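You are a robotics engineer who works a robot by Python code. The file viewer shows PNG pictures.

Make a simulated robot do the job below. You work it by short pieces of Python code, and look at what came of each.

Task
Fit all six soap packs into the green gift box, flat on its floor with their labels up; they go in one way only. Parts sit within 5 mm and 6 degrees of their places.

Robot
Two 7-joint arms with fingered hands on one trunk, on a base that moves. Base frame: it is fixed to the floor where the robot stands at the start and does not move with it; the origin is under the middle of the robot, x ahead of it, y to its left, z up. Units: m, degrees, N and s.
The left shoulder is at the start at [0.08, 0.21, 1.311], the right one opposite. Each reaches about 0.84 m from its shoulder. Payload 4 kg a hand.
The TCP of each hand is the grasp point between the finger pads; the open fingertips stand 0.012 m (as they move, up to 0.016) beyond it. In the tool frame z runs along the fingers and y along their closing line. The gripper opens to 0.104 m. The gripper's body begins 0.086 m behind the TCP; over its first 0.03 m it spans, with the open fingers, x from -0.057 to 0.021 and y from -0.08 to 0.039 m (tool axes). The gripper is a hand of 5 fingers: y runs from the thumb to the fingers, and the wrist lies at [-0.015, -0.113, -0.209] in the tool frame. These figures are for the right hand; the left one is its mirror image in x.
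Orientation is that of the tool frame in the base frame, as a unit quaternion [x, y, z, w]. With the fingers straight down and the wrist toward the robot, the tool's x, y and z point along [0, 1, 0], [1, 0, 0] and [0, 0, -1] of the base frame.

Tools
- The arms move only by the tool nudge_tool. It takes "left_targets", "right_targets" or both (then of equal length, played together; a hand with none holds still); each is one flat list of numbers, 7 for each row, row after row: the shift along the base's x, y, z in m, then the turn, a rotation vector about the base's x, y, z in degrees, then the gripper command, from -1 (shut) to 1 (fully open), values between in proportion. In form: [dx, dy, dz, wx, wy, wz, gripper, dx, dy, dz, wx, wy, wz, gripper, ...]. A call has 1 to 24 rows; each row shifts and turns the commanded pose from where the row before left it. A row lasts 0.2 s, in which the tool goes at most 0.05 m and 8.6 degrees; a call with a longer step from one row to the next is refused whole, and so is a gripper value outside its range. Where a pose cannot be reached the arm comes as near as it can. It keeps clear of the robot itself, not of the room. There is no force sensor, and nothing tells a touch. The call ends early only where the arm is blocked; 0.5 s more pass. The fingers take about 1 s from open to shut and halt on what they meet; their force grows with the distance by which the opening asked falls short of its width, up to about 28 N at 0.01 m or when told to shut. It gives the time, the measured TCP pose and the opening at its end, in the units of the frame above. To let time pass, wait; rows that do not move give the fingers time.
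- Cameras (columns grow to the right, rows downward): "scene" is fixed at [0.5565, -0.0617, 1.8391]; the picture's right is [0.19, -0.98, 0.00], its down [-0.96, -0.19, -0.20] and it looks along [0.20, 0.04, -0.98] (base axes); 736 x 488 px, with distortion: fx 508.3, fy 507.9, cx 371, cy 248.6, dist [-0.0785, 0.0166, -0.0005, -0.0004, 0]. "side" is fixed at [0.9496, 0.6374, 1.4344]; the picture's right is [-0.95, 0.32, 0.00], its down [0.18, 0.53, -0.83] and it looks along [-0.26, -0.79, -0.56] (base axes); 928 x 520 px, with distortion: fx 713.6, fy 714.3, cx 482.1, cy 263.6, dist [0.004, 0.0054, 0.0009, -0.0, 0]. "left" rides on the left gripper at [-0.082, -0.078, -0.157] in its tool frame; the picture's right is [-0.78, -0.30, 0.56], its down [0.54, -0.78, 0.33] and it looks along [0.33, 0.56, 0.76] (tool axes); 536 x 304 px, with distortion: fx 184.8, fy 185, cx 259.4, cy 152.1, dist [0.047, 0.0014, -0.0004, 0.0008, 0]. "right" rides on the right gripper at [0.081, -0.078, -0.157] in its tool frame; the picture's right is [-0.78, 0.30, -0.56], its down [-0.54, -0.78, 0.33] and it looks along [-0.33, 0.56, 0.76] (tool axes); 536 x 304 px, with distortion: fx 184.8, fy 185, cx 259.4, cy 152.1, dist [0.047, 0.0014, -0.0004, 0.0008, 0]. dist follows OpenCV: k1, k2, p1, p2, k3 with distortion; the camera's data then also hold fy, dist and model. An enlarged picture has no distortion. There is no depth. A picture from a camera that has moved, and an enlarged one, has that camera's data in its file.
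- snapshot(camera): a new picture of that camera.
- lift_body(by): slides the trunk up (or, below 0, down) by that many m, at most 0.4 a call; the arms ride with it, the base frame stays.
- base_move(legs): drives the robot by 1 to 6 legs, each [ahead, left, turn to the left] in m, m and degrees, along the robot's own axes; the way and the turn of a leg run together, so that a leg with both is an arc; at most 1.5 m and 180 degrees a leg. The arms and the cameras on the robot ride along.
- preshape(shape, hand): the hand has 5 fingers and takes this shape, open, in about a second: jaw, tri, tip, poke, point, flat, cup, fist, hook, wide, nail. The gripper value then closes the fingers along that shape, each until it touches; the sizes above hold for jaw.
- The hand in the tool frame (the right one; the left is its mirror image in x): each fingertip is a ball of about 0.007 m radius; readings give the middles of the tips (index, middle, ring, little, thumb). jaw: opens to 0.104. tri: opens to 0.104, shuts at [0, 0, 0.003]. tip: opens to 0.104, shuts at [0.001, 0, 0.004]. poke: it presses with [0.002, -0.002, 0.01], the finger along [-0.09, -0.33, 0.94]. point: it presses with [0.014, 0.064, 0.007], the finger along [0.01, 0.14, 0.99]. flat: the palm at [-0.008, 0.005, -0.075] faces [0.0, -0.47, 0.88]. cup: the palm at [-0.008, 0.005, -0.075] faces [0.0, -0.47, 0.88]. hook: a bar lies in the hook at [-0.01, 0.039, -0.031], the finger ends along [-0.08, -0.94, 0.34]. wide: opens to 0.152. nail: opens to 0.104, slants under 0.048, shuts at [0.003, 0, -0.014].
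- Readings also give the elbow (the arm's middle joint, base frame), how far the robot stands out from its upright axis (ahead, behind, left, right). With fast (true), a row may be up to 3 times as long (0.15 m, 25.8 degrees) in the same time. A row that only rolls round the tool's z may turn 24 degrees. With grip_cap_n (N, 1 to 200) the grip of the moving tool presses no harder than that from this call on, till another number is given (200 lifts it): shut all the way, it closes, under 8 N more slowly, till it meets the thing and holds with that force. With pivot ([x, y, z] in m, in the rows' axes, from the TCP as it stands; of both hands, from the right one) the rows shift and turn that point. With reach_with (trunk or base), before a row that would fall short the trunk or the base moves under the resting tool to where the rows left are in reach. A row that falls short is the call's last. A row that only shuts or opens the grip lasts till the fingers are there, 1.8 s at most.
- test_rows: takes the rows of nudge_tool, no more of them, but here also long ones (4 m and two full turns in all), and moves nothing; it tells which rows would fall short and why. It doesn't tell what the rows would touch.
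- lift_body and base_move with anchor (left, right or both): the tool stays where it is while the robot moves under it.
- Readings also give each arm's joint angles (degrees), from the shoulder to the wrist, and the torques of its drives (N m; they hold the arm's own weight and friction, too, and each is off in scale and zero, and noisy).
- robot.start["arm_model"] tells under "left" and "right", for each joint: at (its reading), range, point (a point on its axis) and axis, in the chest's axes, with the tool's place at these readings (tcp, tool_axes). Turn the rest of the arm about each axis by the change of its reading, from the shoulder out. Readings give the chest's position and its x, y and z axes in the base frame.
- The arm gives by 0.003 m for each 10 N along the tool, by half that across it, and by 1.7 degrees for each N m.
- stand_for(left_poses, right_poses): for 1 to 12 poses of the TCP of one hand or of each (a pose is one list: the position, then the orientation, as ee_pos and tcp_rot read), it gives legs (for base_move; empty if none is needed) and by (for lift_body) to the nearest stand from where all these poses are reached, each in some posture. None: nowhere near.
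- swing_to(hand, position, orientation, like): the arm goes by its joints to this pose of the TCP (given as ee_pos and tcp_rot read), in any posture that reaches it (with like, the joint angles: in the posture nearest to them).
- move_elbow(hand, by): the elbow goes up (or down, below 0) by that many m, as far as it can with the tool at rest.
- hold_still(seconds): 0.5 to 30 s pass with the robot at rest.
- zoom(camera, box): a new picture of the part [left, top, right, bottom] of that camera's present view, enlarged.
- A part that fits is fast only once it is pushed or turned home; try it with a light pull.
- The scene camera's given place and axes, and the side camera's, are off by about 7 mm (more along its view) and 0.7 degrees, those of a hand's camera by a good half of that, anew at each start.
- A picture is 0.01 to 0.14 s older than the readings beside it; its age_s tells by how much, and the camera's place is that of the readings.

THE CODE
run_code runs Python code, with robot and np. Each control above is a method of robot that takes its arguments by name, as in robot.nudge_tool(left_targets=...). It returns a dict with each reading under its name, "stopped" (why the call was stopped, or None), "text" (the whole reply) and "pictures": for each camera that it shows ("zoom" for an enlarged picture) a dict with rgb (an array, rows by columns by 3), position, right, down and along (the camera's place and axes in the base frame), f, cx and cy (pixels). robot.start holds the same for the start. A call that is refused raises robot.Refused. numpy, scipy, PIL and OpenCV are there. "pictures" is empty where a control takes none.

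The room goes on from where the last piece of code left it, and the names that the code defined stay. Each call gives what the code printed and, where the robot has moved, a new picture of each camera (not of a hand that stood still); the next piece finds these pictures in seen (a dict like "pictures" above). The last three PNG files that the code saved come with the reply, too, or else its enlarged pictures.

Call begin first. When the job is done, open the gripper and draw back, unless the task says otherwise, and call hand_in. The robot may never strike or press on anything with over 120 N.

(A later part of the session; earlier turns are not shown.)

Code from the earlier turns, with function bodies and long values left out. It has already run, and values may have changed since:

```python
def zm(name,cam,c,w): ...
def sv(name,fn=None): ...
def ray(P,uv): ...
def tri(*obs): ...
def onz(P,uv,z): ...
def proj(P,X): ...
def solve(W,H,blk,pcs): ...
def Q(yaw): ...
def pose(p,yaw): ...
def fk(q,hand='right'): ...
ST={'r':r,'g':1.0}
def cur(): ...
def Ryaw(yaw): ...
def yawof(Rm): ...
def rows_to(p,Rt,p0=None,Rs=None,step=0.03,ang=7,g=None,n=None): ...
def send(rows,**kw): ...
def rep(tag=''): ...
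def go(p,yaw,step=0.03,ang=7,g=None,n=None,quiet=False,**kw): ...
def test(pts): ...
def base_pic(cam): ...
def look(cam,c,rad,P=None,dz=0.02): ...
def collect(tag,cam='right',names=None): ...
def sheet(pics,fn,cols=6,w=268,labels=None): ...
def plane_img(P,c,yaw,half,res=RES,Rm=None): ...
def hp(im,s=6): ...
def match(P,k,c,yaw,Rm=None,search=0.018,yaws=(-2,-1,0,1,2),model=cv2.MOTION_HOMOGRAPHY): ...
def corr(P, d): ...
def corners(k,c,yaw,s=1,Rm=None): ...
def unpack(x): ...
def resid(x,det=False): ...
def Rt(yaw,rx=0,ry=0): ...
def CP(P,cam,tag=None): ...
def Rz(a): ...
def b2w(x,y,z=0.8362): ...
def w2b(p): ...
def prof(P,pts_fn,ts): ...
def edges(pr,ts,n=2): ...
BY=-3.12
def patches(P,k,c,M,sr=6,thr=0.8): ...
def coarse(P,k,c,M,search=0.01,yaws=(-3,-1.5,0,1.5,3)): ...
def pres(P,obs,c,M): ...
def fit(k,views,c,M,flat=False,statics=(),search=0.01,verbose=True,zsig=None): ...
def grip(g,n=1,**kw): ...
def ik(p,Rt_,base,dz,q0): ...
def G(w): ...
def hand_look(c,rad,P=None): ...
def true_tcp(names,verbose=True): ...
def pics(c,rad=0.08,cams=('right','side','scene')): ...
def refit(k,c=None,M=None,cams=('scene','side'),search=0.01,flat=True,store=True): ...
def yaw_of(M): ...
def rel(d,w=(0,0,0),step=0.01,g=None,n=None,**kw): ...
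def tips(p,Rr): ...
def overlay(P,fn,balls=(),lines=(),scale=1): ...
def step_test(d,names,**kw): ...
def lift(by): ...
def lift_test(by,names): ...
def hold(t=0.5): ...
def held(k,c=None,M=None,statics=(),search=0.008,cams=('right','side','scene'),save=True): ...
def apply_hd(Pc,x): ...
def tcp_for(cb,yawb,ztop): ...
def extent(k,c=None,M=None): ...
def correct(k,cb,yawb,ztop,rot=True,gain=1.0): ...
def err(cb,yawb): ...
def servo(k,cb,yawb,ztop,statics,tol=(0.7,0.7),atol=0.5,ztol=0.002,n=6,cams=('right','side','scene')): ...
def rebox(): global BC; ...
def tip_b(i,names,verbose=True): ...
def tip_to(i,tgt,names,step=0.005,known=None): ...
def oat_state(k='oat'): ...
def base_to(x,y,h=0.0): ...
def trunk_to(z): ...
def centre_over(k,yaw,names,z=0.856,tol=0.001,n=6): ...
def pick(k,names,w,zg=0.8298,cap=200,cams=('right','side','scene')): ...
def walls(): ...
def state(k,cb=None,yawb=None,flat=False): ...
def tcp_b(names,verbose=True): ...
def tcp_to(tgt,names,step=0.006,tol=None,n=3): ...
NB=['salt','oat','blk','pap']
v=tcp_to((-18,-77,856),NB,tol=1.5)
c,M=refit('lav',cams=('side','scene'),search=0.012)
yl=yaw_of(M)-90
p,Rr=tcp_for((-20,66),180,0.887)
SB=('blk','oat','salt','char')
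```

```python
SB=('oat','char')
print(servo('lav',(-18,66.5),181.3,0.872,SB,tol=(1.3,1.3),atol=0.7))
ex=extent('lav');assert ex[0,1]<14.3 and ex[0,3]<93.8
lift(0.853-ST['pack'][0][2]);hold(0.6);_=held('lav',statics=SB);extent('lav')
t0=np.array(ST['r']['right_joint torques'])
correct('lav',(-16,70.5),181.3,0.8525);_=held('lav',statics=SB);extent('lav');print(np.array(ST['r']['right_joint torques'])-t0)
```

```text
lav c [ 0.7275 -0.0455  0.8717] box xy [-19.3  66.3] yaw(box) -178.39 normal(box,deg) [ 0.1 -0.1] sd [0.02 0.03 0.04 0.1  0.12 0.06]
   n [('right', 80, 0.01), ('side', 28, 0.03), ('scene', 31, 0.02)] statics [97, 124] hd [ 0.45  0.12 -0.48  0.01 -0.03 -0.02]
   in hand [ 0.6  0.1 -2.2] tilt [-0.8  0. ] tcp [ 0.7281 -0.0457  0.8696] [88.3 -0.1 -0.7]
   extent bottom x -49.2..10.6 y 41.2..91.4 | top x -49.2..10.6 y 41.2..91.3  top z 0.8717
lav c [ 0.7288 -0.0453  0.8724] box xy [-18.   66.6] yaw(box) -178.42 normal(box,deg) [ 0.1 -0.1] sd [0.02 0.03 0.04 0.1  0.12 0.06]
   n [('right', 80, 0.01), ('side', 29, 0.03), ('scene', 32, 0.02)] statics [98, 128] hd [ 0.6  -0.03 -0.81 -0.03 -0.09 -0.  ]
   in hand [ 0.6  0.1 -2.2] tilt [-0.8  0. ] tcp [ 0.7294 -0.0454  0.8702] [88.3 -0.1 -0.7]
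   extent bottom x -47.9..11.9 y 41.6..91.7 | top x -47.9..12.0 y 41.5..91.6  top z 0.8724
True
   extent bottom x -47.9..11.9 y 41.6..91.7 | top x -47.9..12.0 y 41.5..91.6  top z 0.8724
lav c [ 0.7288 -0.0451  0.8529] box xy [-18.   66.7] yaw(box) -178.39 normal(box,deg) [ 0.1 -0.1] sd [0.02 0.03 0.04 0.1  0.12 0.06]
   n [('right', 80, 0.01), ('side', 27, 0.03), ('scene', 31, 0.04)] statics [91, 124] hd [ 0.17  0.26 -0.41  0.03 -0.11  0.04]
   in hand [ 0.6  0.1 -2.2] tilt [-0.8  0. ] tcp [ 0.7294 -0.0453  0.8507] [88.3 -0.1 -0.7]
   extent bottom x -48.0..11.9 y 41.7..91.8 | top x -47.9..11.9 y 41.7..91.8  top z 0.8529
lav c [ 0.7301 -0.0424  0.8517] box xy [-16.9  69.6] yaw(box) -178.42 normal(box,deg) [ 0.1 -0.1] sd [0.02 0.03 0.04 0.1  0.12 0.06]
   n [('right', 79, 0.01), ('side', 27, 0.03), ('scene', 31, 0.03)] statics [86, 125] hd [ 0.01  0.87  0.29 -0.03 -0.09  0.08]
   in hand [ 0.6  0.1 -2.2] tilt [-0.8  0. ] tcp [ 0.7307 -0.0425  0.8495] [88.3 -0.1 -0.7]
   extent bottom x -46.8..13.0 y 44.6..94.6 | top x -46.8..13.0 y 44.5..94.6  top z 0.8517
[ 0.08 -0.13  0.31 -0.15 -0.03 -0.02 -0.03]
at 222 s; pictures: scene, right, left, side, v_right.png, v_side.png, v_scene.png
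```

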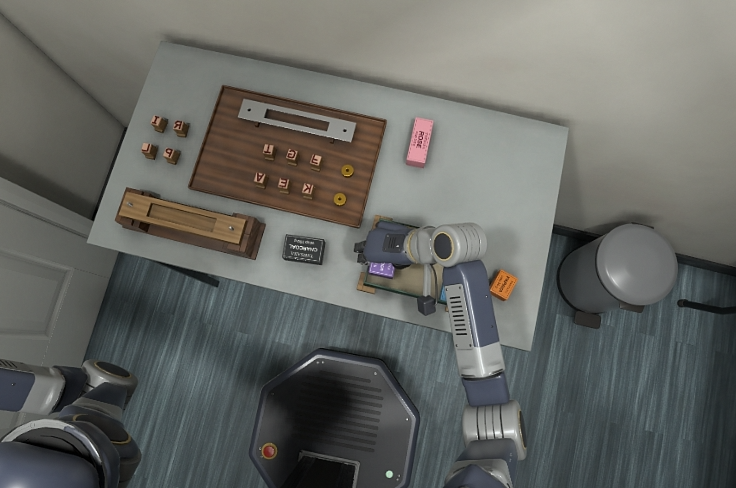

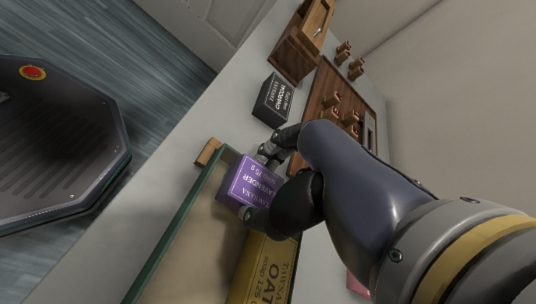

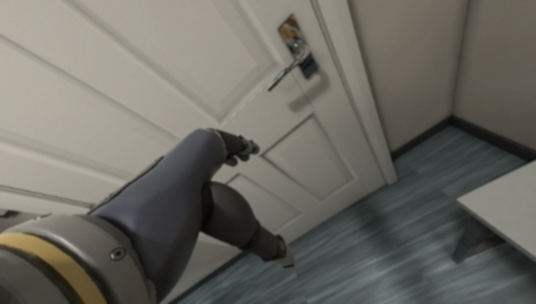

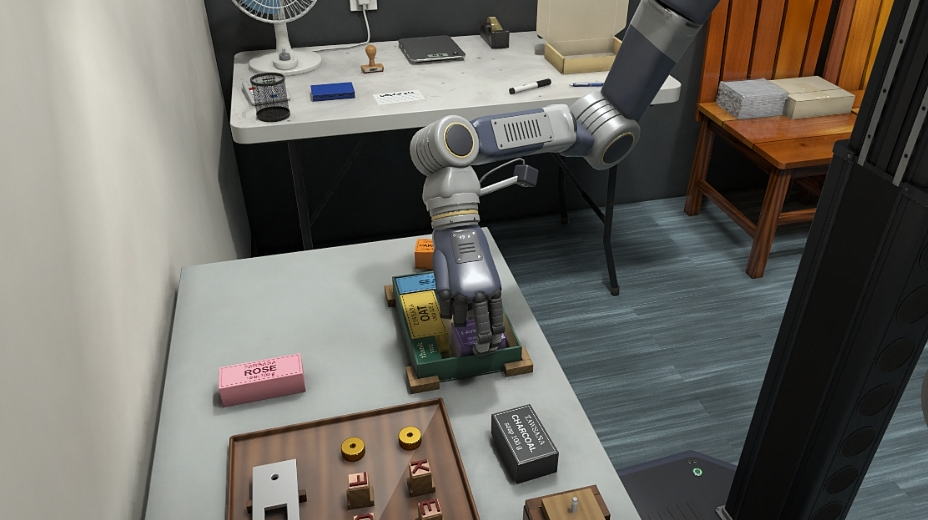

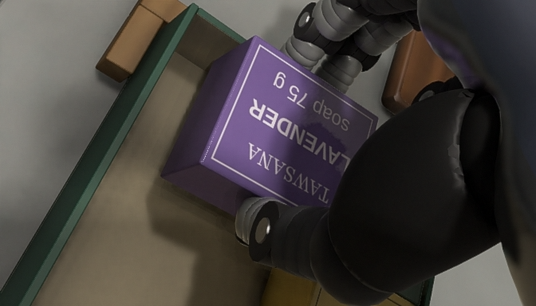

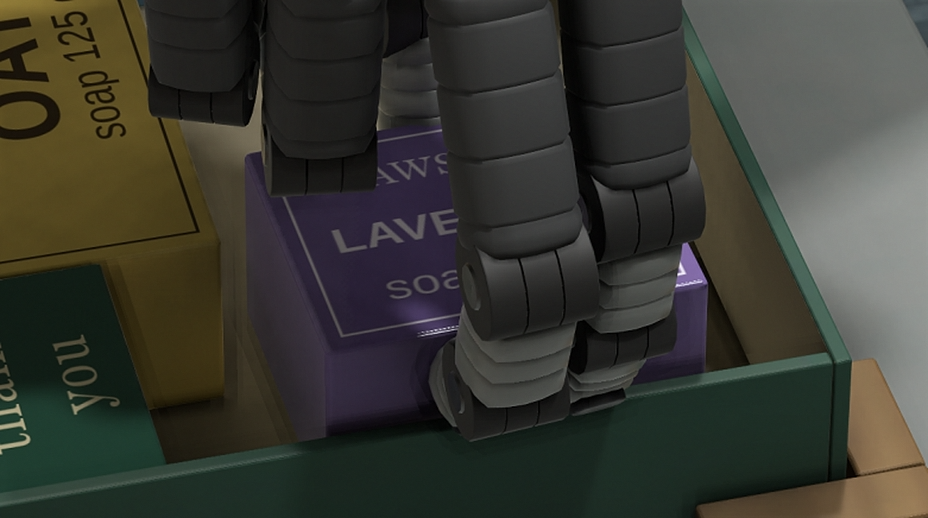

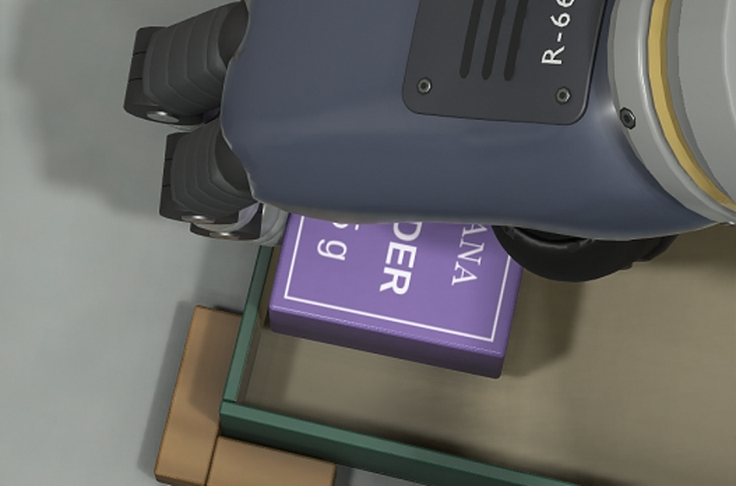

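```python
rel(Rz(BY)@np.array([0.0,0.0008,0.0008]),step=0.002);hold(0.5);_=held('lav',statics=SB);extent('lav');print(np.array(ST['r']['right_joint torques'])-t0)
rel(Rz(BY)@np.array([0.006,0.0002,0.0]),step=0.0015);hold(0.5);_=held('lav',statics=SB);extent('lav');print(np.array(ST['r']['right_joint torques'])-t0)
```

```text
lav c [ 0.7297 -0.0411  0.8528] box xy [-17.3  70.8] yaw(box) -178.91 normal(box,deg) [0.3 0. ] sd [0.02 0.03 0.04 0.1  0.13 0.06]
   n [('right', 80, 0.01), ('side', 26, 0.01), ('scene', 30, 0.04)] statics [85, 125] hd [-0.24  0.47 -2.07 -0.05 -0.05  0.13]
   in hand [ 0.5  0.1 -1.9] tilt [-1.   0.1] tcp [ 0.7302 -0.0412  0.8509] [88.2 -0.1 -0.7]
   extent bottom x -47.2..12.2 y 46.0..95.6 | top x -47.0..12.4 y 46.0..95.6  top z 0.8528
[-0.14  0.08  0.21  0.05  0.13  0.03 -0.03]
lav c [ 0.7354 -0.0416  0.8523] box xy [-11.6  70.6] yaw(box) -178.29 normal(box,deg) [0.5 0. ] sd [0.02 0.03 0.05 0.11 0.13 0.06]
   n [('right', 80, 0.02), ('side', 25, 0.01), ('scene', 32, 0.05)] statics [86, 123] hd [ 1.51 -0.7  -0.4   0.06 -0.21  0.15]
   in hand [ 0.1  0.1 -1.7] tilt [-1.   0.1] tcp [ 0.7355 -0.0417  0.8506] [88.2 -0.  -0.5]
   extent bottom x -41.8..18.1 y 45.5..95.7 | top x -41.5..18.4 y 45.5..95.8  top z 0.8523
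[-0.73  0.53  0.03  0.29  0.37  0.48 -0.1 ]
at 224 s; pictures: scene, right, side, v_right.png, v_side.png, v_scene.png
```

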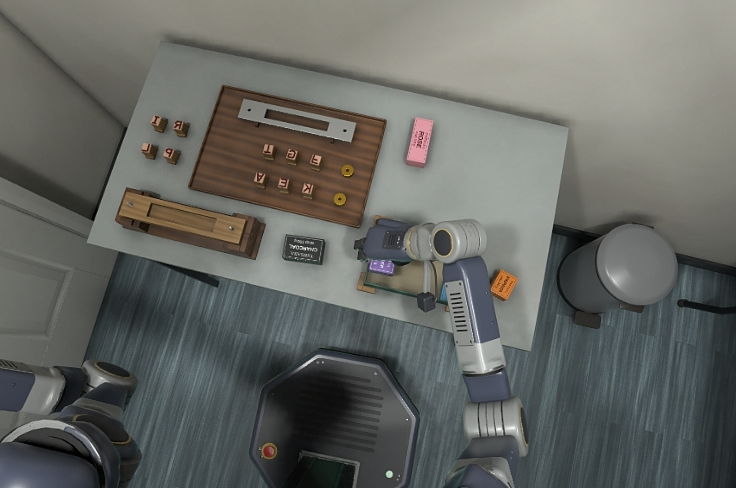

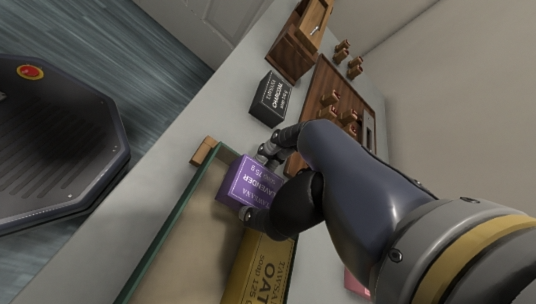

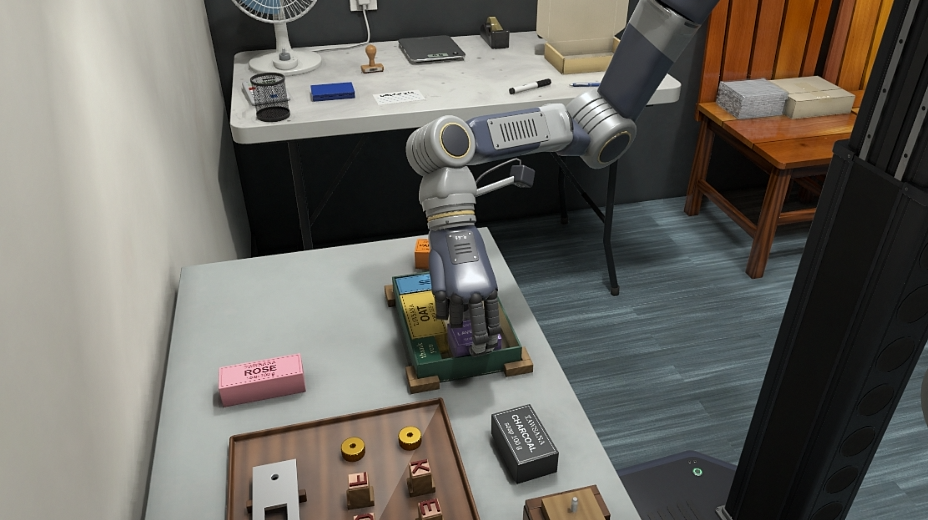

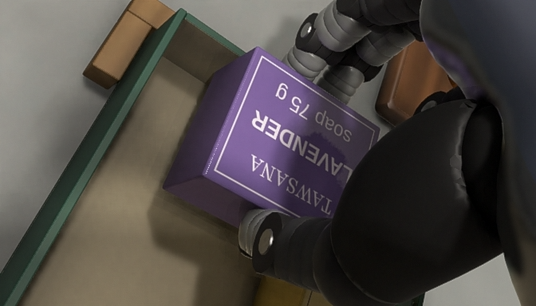

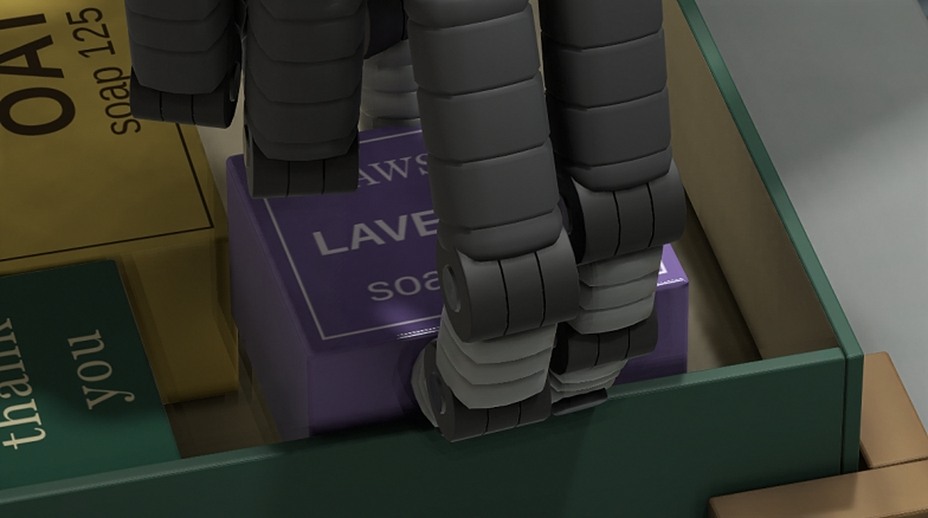

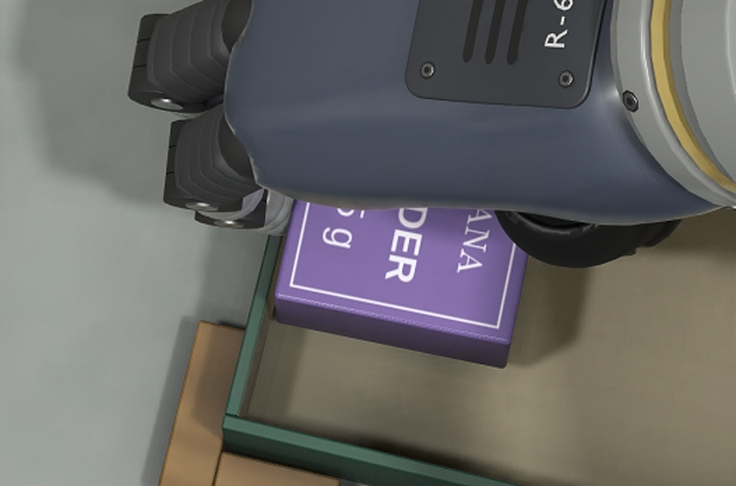

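```python
rel(Rz(BY)@np.array([0.008,-0.0002,0.0]),(0,0,-1.0),step=0.0015);hold(0.5);_=held('lav',statics=SB);extent('lav');print(np.array(ST['r']['right_joint torques'])-t0)
assert abs(ST['inh'][1][0,2])*57.3<4
x=w2b(ST['pack'][0])[0]
rel(Rz(BY)@np.array([0.0058-x,0.0,0.0]),(0,0,-0.4),step=0.0015);hold(0.5);_=held('lav',statics=SB);extent('lav');print(np.array(ST['r']['right_joint torques'])-t0)
```

```text
lav c [ 0.7453 -0.0424  0.8536] box xy [-1.6 70.4] yaw(box) -179.75 normal(box,deg) [ 0.  -0.1] sd [0.02 0.03 0.04 0.11 0.13 0.06]
   n [('right', 80, 0.02), ('side', 26, 0.02), ('scene', 33, 0.05)] statics [91, 123] hd [-0.21 -1.03 -1.67  0.01 -0.2   0.08]
   in hand [ 0.4  0.1 -1.8] tilt [-1. -0.] tcp [ 0.7458 -0.0425  0.8518] [87.2 -0.  -1. ]
   extent bottom x -31.0..27.7 y 46.0..94.8 | top x -31.0..27.7 y 46.0..94.7  top z 0.8536
[ 0.28  1.09  0.5  -0.23 -0.16 -0.02 -0.03]
lav c [ 0.7517 -0.0415  0.8534] box xy [ 4.6 71.6] yaw(box) 179.92 normal(box,deg) [0.4 0.1] sd [0.02 0.03 0.04 0.11 0.13 0.06]
   n [('right', 80, 0.01), ('side', 25, 0.01), ('scene', 34, 0.03)] statics [92, 125] hd [ 0.13 -0.07  0.1   0.01 -0.22  0.12]
   in hand [ 0.4  0.  -1.7] tilt [-1.3  0.1] tcp [ 0.7521 -0.0416  0.8517] [87.1  0.  -1. ]
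   extent bottom x -24.8..33.7 y 47.2..95.8 | top x -24.7..33.9 y 47.3..95.8  top z 0.8534
[-0.5   1.    0.36  0.4   0.24  0.34 -0.05]
at 228 s; pictures: scene, right, side, v_right.png, v_side.png, v_scene.png
```

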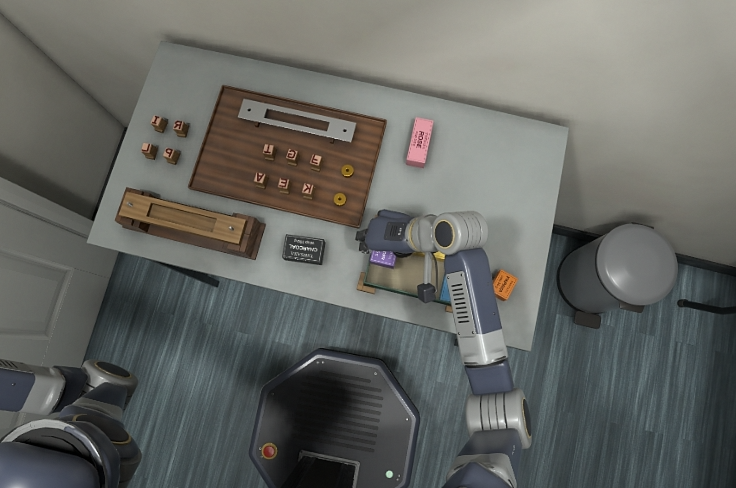

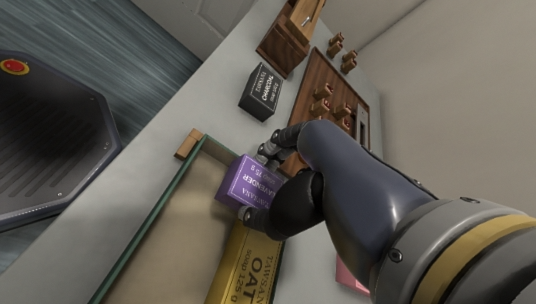

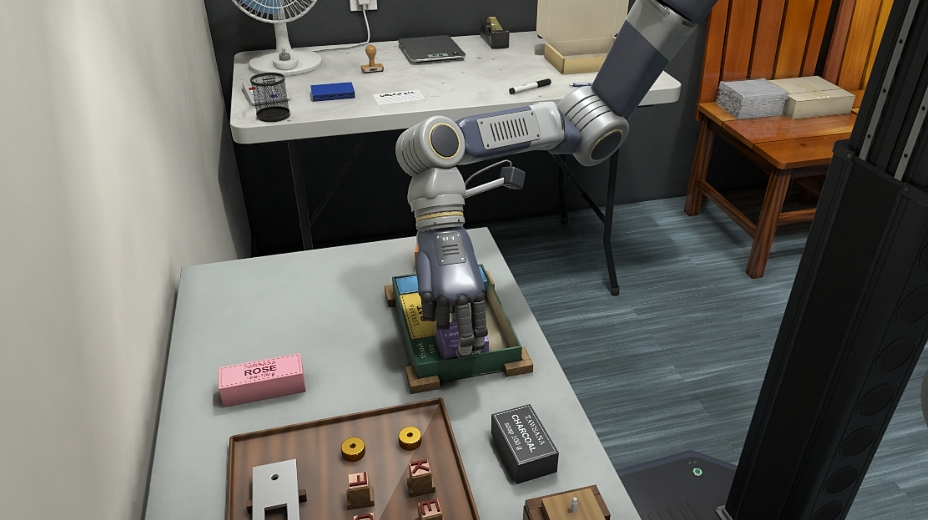

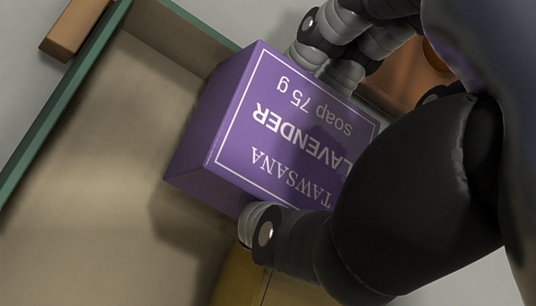

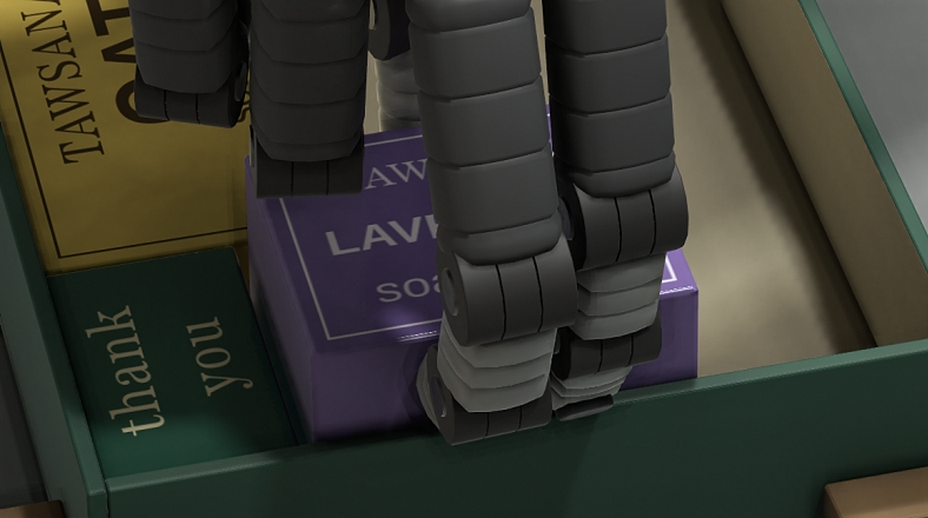

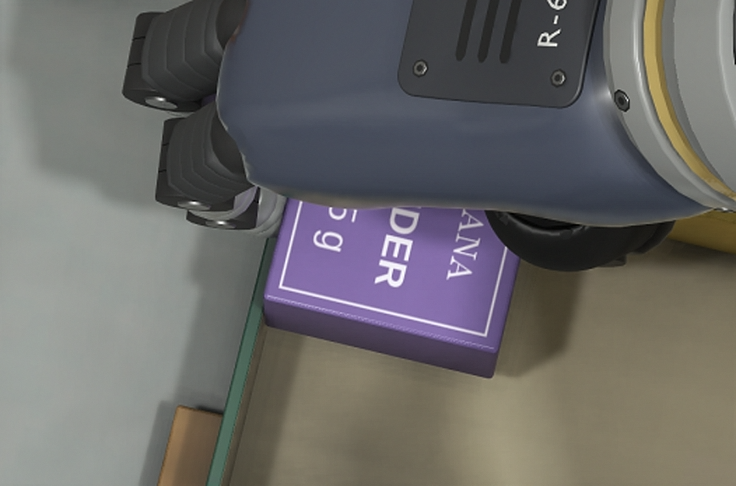

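```python
rel(Rz(BY)@np.array([0.001,-0.0006,-0.0035]),step=0.0015);hold(0.5);_=held('lav',statics=SB);extent('lav');print(np.array(ST['r']['right_joint torques'])-t0)
r=grip(G(0.060));hold(0.5)
rel([0,0,0.04],step=0.008)
go(b2w(0.0,-0.03,0.90),45);hold(0.5);rebox()
state('lav',(5,70.5),180);state('oat');state('salt')
_=pics(b2w(0,0.03,0.835),0.1)
```

```text
lav c [ 0.753  -0.0421  0.8508] box xy [ 6.  71.1] yaw(box) 179.92 normal(box,deg) [-0.3 -0.5] sd [0.02 0.03 0.04 0.11 0.14 0.06]
   n [('right', 80, 0.02), ('side', 24, 0.03), ('scene', 34, 0.08)] statics [92, 125] hd [ 0.69  0.19 -0.24 -0.03 -0.19  0.16]
   in hand [ 0.4  0.1 -1.9] tilt [-0.7 -0. ] tcp [ 0.7535 -0.0422  0.8489] [86.9 -0.5 -1. ]
   extent bottom x -23.1..35.4 y 47.1..95.6 | top x -23.3..35.3 y 46.8..95.4  top z 0.8508
[ 0.45  0.56 -0.01 -1.15 -0.62  0.04 -0.05]
 tcp [ 0.7403 -0.1402  0.9001] ypr [44.82 -0.08  0.41] w 0.0598 q [44.2, 14.5, -42.3, 101.1, 35.4, -83.6, -40.0] elb [0.3996, -0.2416, 0.983]
blk c [ 0.7974 -0.0452  0.8347] box xy [50.5 70.4] yaw(box) -89.93 normal(box,deg) [ 0. -0.] sd [0.03 0.02 0.01 0.01 0.01 0.14]
   n [('scene', 26, 0.02), ('side', 26, 0.02)] statics [] hd [ 0. -0.  0.  0.  0.  0.]
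box centre [ 0.7433 -0.1124  0.8362]
lav c [ 0.753  -0.0423  0.8347] box xy [ 5.8 70.6] yaw(box) 179.52 normal(box,deg) [-0.   0.1] sd [0.02 0.02 0.02 0.07 0.08 0.06]
   n [('side', 93, 0.03), ('scene', 93, 0.03)] statics [] hd [ 0.  0. -0. -0. -0. -0.]
   extent bottom x -23.6..35.3 y 46.1..95.0 | top x -23.6..35.3 y 46.1..95.1  top z 0.8347
oat c [ 0.7838 -0.1189  0.8348] box xy [40.7 -4.2] yaw(box) -90.24 normal(box,deg) [0. 0.] sd [0.02 0.04 0.03 0.03 0.07 0.04]
   n [('side', 137, 0.02), ('scene', 35, 0.05)] statics [] hd [ 0.  0. -0.  0.  0.  0.]
   extent bottom x 16.3..65.2 y -53.6..45.1 | top x 16.3..65.2 y -53.6..45.1  top z 0.8348
salt c [ 0.7388 -0.1879  0.8348] box xy [ -0.4 -75.6] yaw(box) 179.86 normal(box,deg) [ 0.1 -0.1] sd [0.03 0.08 0.06 0.06 0.08 0.11]
   n [('side', 107, 0.01), ('scene', 21, 0.01)] statics [] hd [-0.  0. -0.  0. -0.  0.]
   extent bottom x -64.7..63.9 y -94.9..-56.1 | top x -64.7..63.9 y -95.0..-56.2  top z 0.8348
at 235 s; pictures: scene, right, side, v_right.png, v_side.png, v_scene.png
```

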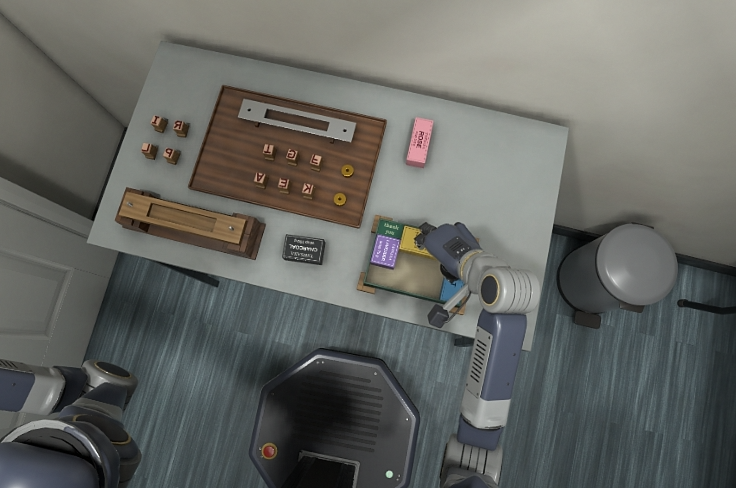

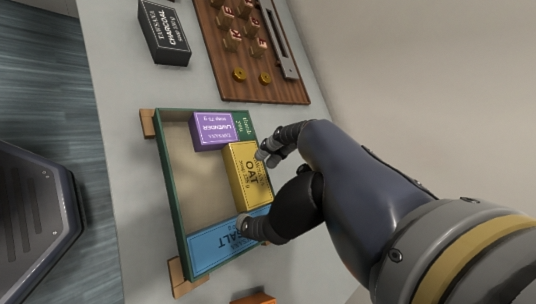

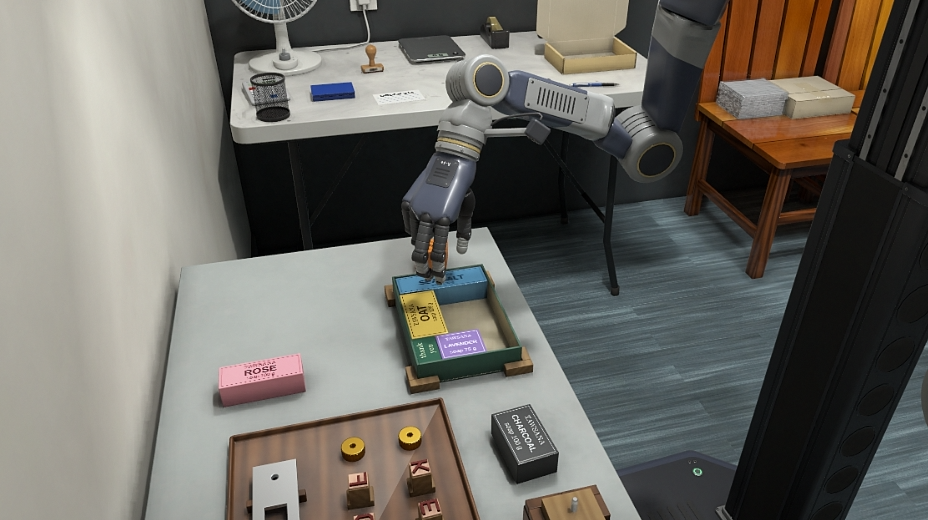

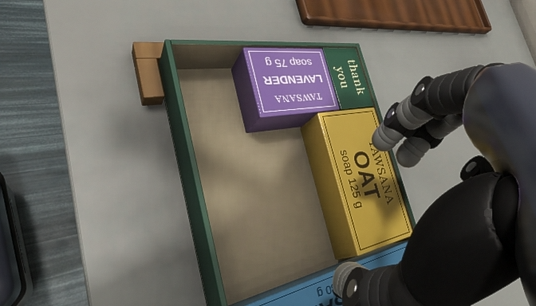

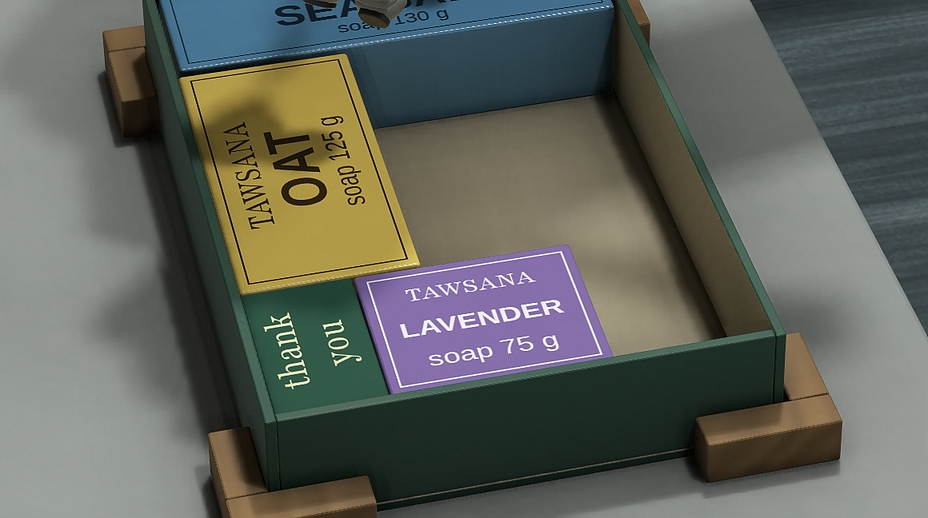

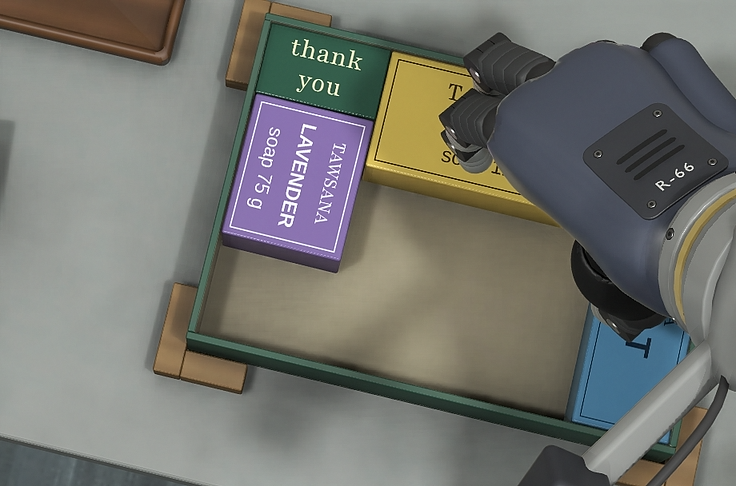

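```python
trunk_to(1.26)
go((0.80,-0.10,0.90),60,g=G(0.058))
base_to(0.44,0.022)
c,M=refit('rose',cams=('side','scene'),search=0.012);yr=yaw_of(M)-90;print(yr)
test([((c[0],c[1],0.885),yr),((c[0],c[1],0.857),yr)])
go((c[0],c[1],0.885),yr);go((c[0],c[1],0.858),yr)
refit('rose',store=False)
p=centre_over('rose',yr,['rose','blk','lav','char'])
_=pics(c,0.08)
```

```text
tcp [ 0.799  -0.0998  0.9007] ypr [60.34  0.5   0.1 ] w 0.0584 q [32.9, 33.0, -44.3, 84.5, 49.3, -81.4, -43.7] elb [0.4827, -0.2843, 1.0037]
base None [0.4374, 0.0215, -0.2]
rose c [ 1.0012 -0.0724  0.8317] box xy [255.3  54. ] yaw(box) -178.78 normal(box,deg) [ 0. -0.] sd [0.02 0.04 0.04 0.01 0.01 0.04]
   n [('side', 108, 0.03), ('scene', 35, 0.07)] statics [] hd [ 0.  0.  0. -0. -0.  0.]
88.10332833832555
every row is in reach
right fingertips at the last pose, as now bent (base frame): [[0.993, -0.036, 0.854], [1.011, -0.036, 0.854], [1.025, -0.08, 0.913], [1.036, -0.081, 0.92], [0.999, -0.109, 0.855]]
 tcp [ 1.0017 -0.0719  0.8843] ypr [88.28 -0.23 -0.23] w 0.0584 q [18.1, 50.4, -42.5, 52.7, 67.1, -83.2, -75.0] elb [0.7242, -0.2699, 1.059]
 tcp [ 1.     -0.0732  0.8593] ypr [87.71  0.01  0.34] w 0.0584 q [17.2, 48.9, -42.4, 49.4, 66.5, -80.5, -77.3] elb [0.7193, -0.2667, 1.0526]
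rose c [ 1.0012 -0.0723  0.8317] box xy [255.3  54.1] yaw(box) -178.73 normal(box,deg) [ 0. -0.] sd [0.02 0.02 0.01 0.01 0.01 0.04]
   n [('scene', 94, 0.01), ('side', 41, 0.04)] statics [] hd [ 0. -0. -0.  0.  0.  0.]
true tcp [ 0.9998 -0.0721  0.8585] [87.71  0.12  0.4 ] diff mm [-0.3  1.2 -0.7] [('rose', 94), ('blk', 26)]
true tcp [ 1.001  -0.0724  0.858 ] [87.71  0.11  0.38] diff mm [ 0.5 -0.   0.1] [('rose', 95), ('blk', 26)]
at 243 s; pictures: scene, right, left, side, v_right.png, v_side.png, v_scene.png
```

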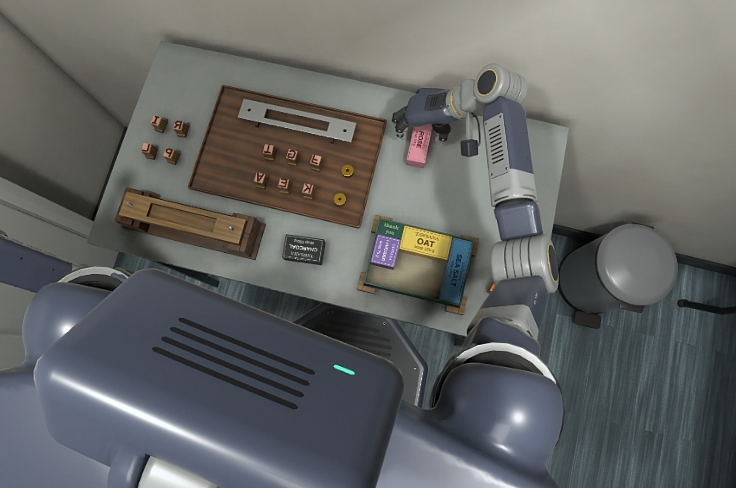

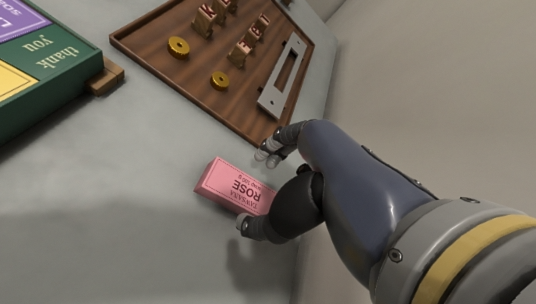

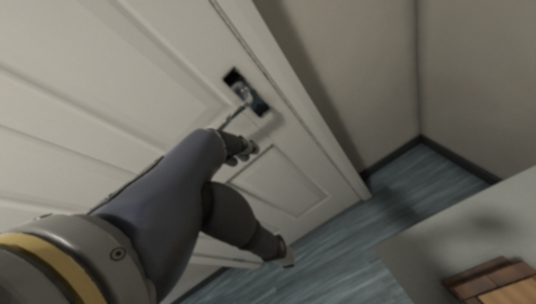

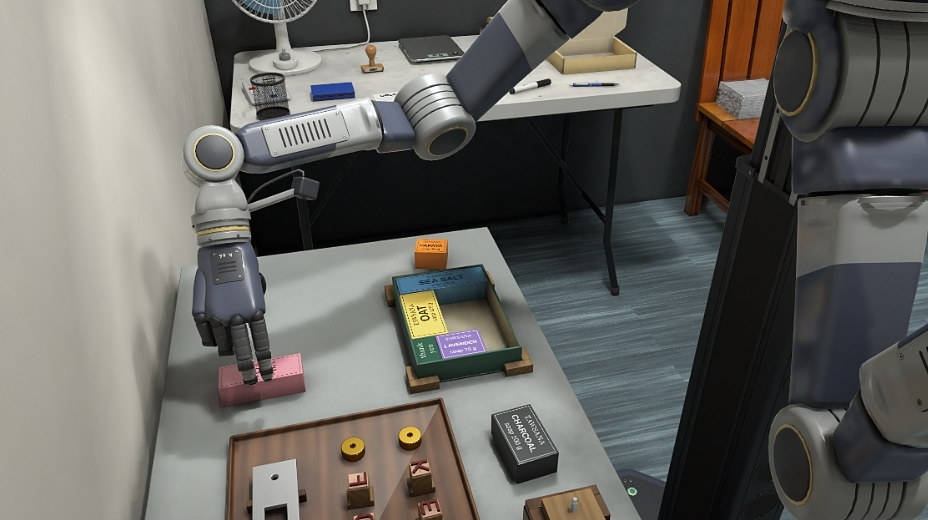

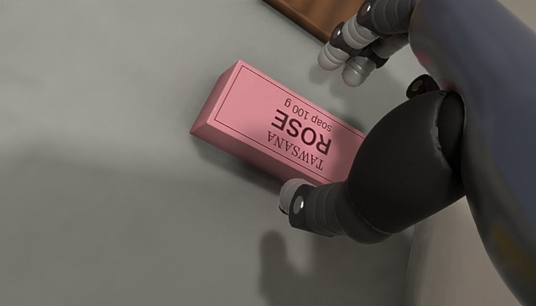

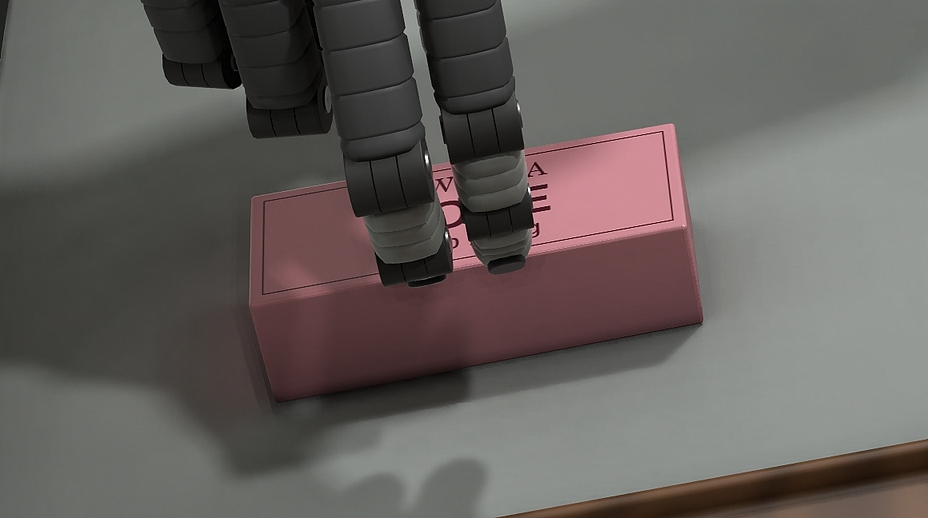

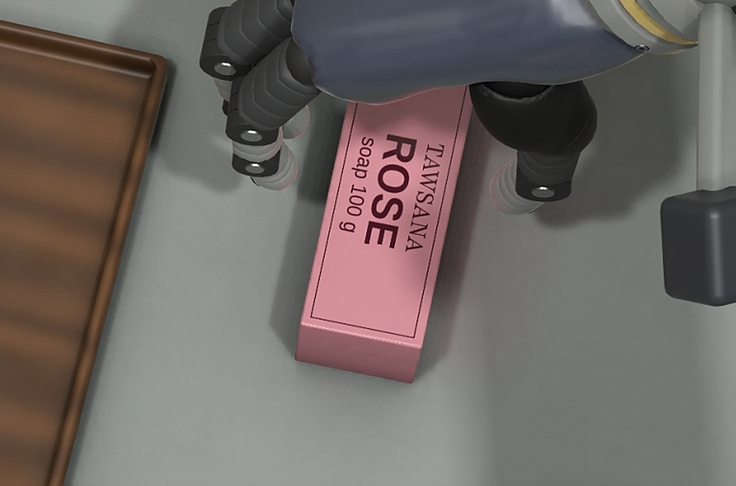

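```python
pick('rose',['rose','blk'],0.0385)
assert abs(ST['inh'][0][2]+0.002)<0.0012 and ST['pack'][0][2]>0.836
lift(0.052);hold(0.5)
base_to(0.25,0.02);rep()
p,Rr=tcp_for((-44.6,41.5),90,0.887)
go(p,Rr,step=0.02,ang=5);hold()
SB=('blk','oat','lav','char')
rebox()
_=held('rose',statics=SB);extent('rose')
```

```text
true tcp [ 1.001  -0.0724  0.8299] [87.71  0.08  0.41] diff mm [ 0.7  0.2 -0.3] [('rose', 90), ('blk', 26)]
offset [-0.2 -0.  -1.9]
0.0288 [[0.0083, 0.0228, 0.0044], [-0.0088, 0.0241, 0.0036], [-0.0254, -0.005, -0.065], [-0.0378, -0.0047, -0.0709], [0.0, -0.0236, 0.0032]]
rose c [ 1.0012 -0.0722  0.8318] box xy [255.3  54.3] yaw(box) -178.93 normal(box,deg) [-0.   0.2] sd [0.03 0.02 0.04 0.11 0.05 0.04]
   n [('right', 86, 0.01), ('side', 29, 0.04), ('scene', 83, 0.01)] statics [26] hd [-1.42 -0.83  0.33  0.12 -0.04  0.04]
   in hand [-0.1  0.2 -1.9] tilt [0.4 0.2] tcp [ 1.0011 -0.0724  0.8298] [87.7  0.   0.4]
rose c [ 1.0017 -0.0725  0.839 ] box xy [255.8  53.9] yaw(box) -178.92 normal(box,deg) [0.5 0.4] sd [0.03 0.02 0.04 0.11 0.05 0.04]
   n [('right', 86, 0.02), ('side', 29, 0.04), ('scene', 83, 0.01)] statics [26] hd [-0.73 -0.49 -1.57  0.04 -0.09  0.09]
   in hand [-0.2  0.2 -1.9] tilt [-0.1  0.4] tcp [ 1.0015 -0.0727  0.8371] [87.7  0.1  0.4]
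0.0288
rose c [ 1.0017 -0.0725  0.839 ] box xy [255.8  53.9] yaw(box) -178.92 normal(box,deg) [0.5 0.5] sd [0.02 0.02 0.04 0.11 0.05 0.04]
   n [('right', 86, 0.02), ('side', 30, 0.03), ('scene', 83, 0.01)] statics [26] hd [-0.71 -0.49 -1.58  0.04 -0.1   0.09]
   in hand [-0.2  0.2 -1.9] tilt [-0.1  0.4] tcp [ 1.0015 -0.0728  0.8371] [87.7  0.1  0.4]
0.0288
rose c [ 1.0017 -0.0725  0.839 ] box xy [255.8  53.9] yaw(box) -178.92 normal(box,deg) [0.5 0.5] sd [0.02 0.02 0.04 0.11 0.05 0.04]
   n [('right', 86, 0.02), ('side', 30, 0.03), ('scene', 83, 0.01)] statics [26] hd [-0.72 -0.5  -1.57  0.04 -0.09  0.09]
   in hand [-0.2  0.2 -1.9] tilt [-0.1  0.4] tcp [ 1.0015 -0.0727  0.8371] [87.7  0.1  0.4]
0.0288
base None [0.248, 0.015, -0.2]
 tcp [ 0.8122 -0.0735  0.8884] ypr [87.82  0.01  0.34] w 0.0288 q [17.6, 49.7, -43.3, 49.8, 67.4, -80.8, -76.6] elb [0.5341, -0.2707, 1.0795]
 tcp [ 0.7009 -0.0672  0.8859] ypr [-3.49 -0.17 -0.32] w 0.0286 q [19.6, 5.5, -46.7, 103.9, -15.1, -75.7, 31.1] elb [0.339, -0.2105, 0.9889]
blk c [ 0.7974 -0.0452  0.8347] box xy [50.4 70.1] yaw(box) -89.92 normal(box,deg) [ 0. -0.] sd [0.03 0.02 0.01 0.01 0.01 0.14]
   n [('scene', 26, 0.02), ('side', 26, 0.01)] statics [] hd [ 0. -0. -0. -0. -0.  0.]
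box centre [ 0.7433 -0.1124  0.8362]
rose c [ 0.7004 -0.0677  0.8876] box xy [-45.3  42.3] yaw(box) 90.51 normal(box,deg) [-0.1 -0.1] sd [0.02 0.05 0.04 0.03 0.08 0.04]
   n [('right', 83, 0.02), ('side', 104, 0.01), ('scene', 15, 0.02)] statics [26, 36, 57, 133] hd [ 0.59  1.8  -0.58 -0.02 -0.01 -0.  ]
   in hand [-0.   0.2 -1.4] tilt [-0.4 -0. ] tcp [ 0.7002 -0.0677  0.8862] [-3.3 -0.  -0.3]
   extent bottom x -65.0..-25.6 y -7.1..91.7 | top x -65.0..-25.6 y -7.1..91.7  top z 0.8876
at 261 s; pictures: scene, right, left, side, v_right.png, v_side.png, v_scene.png
```

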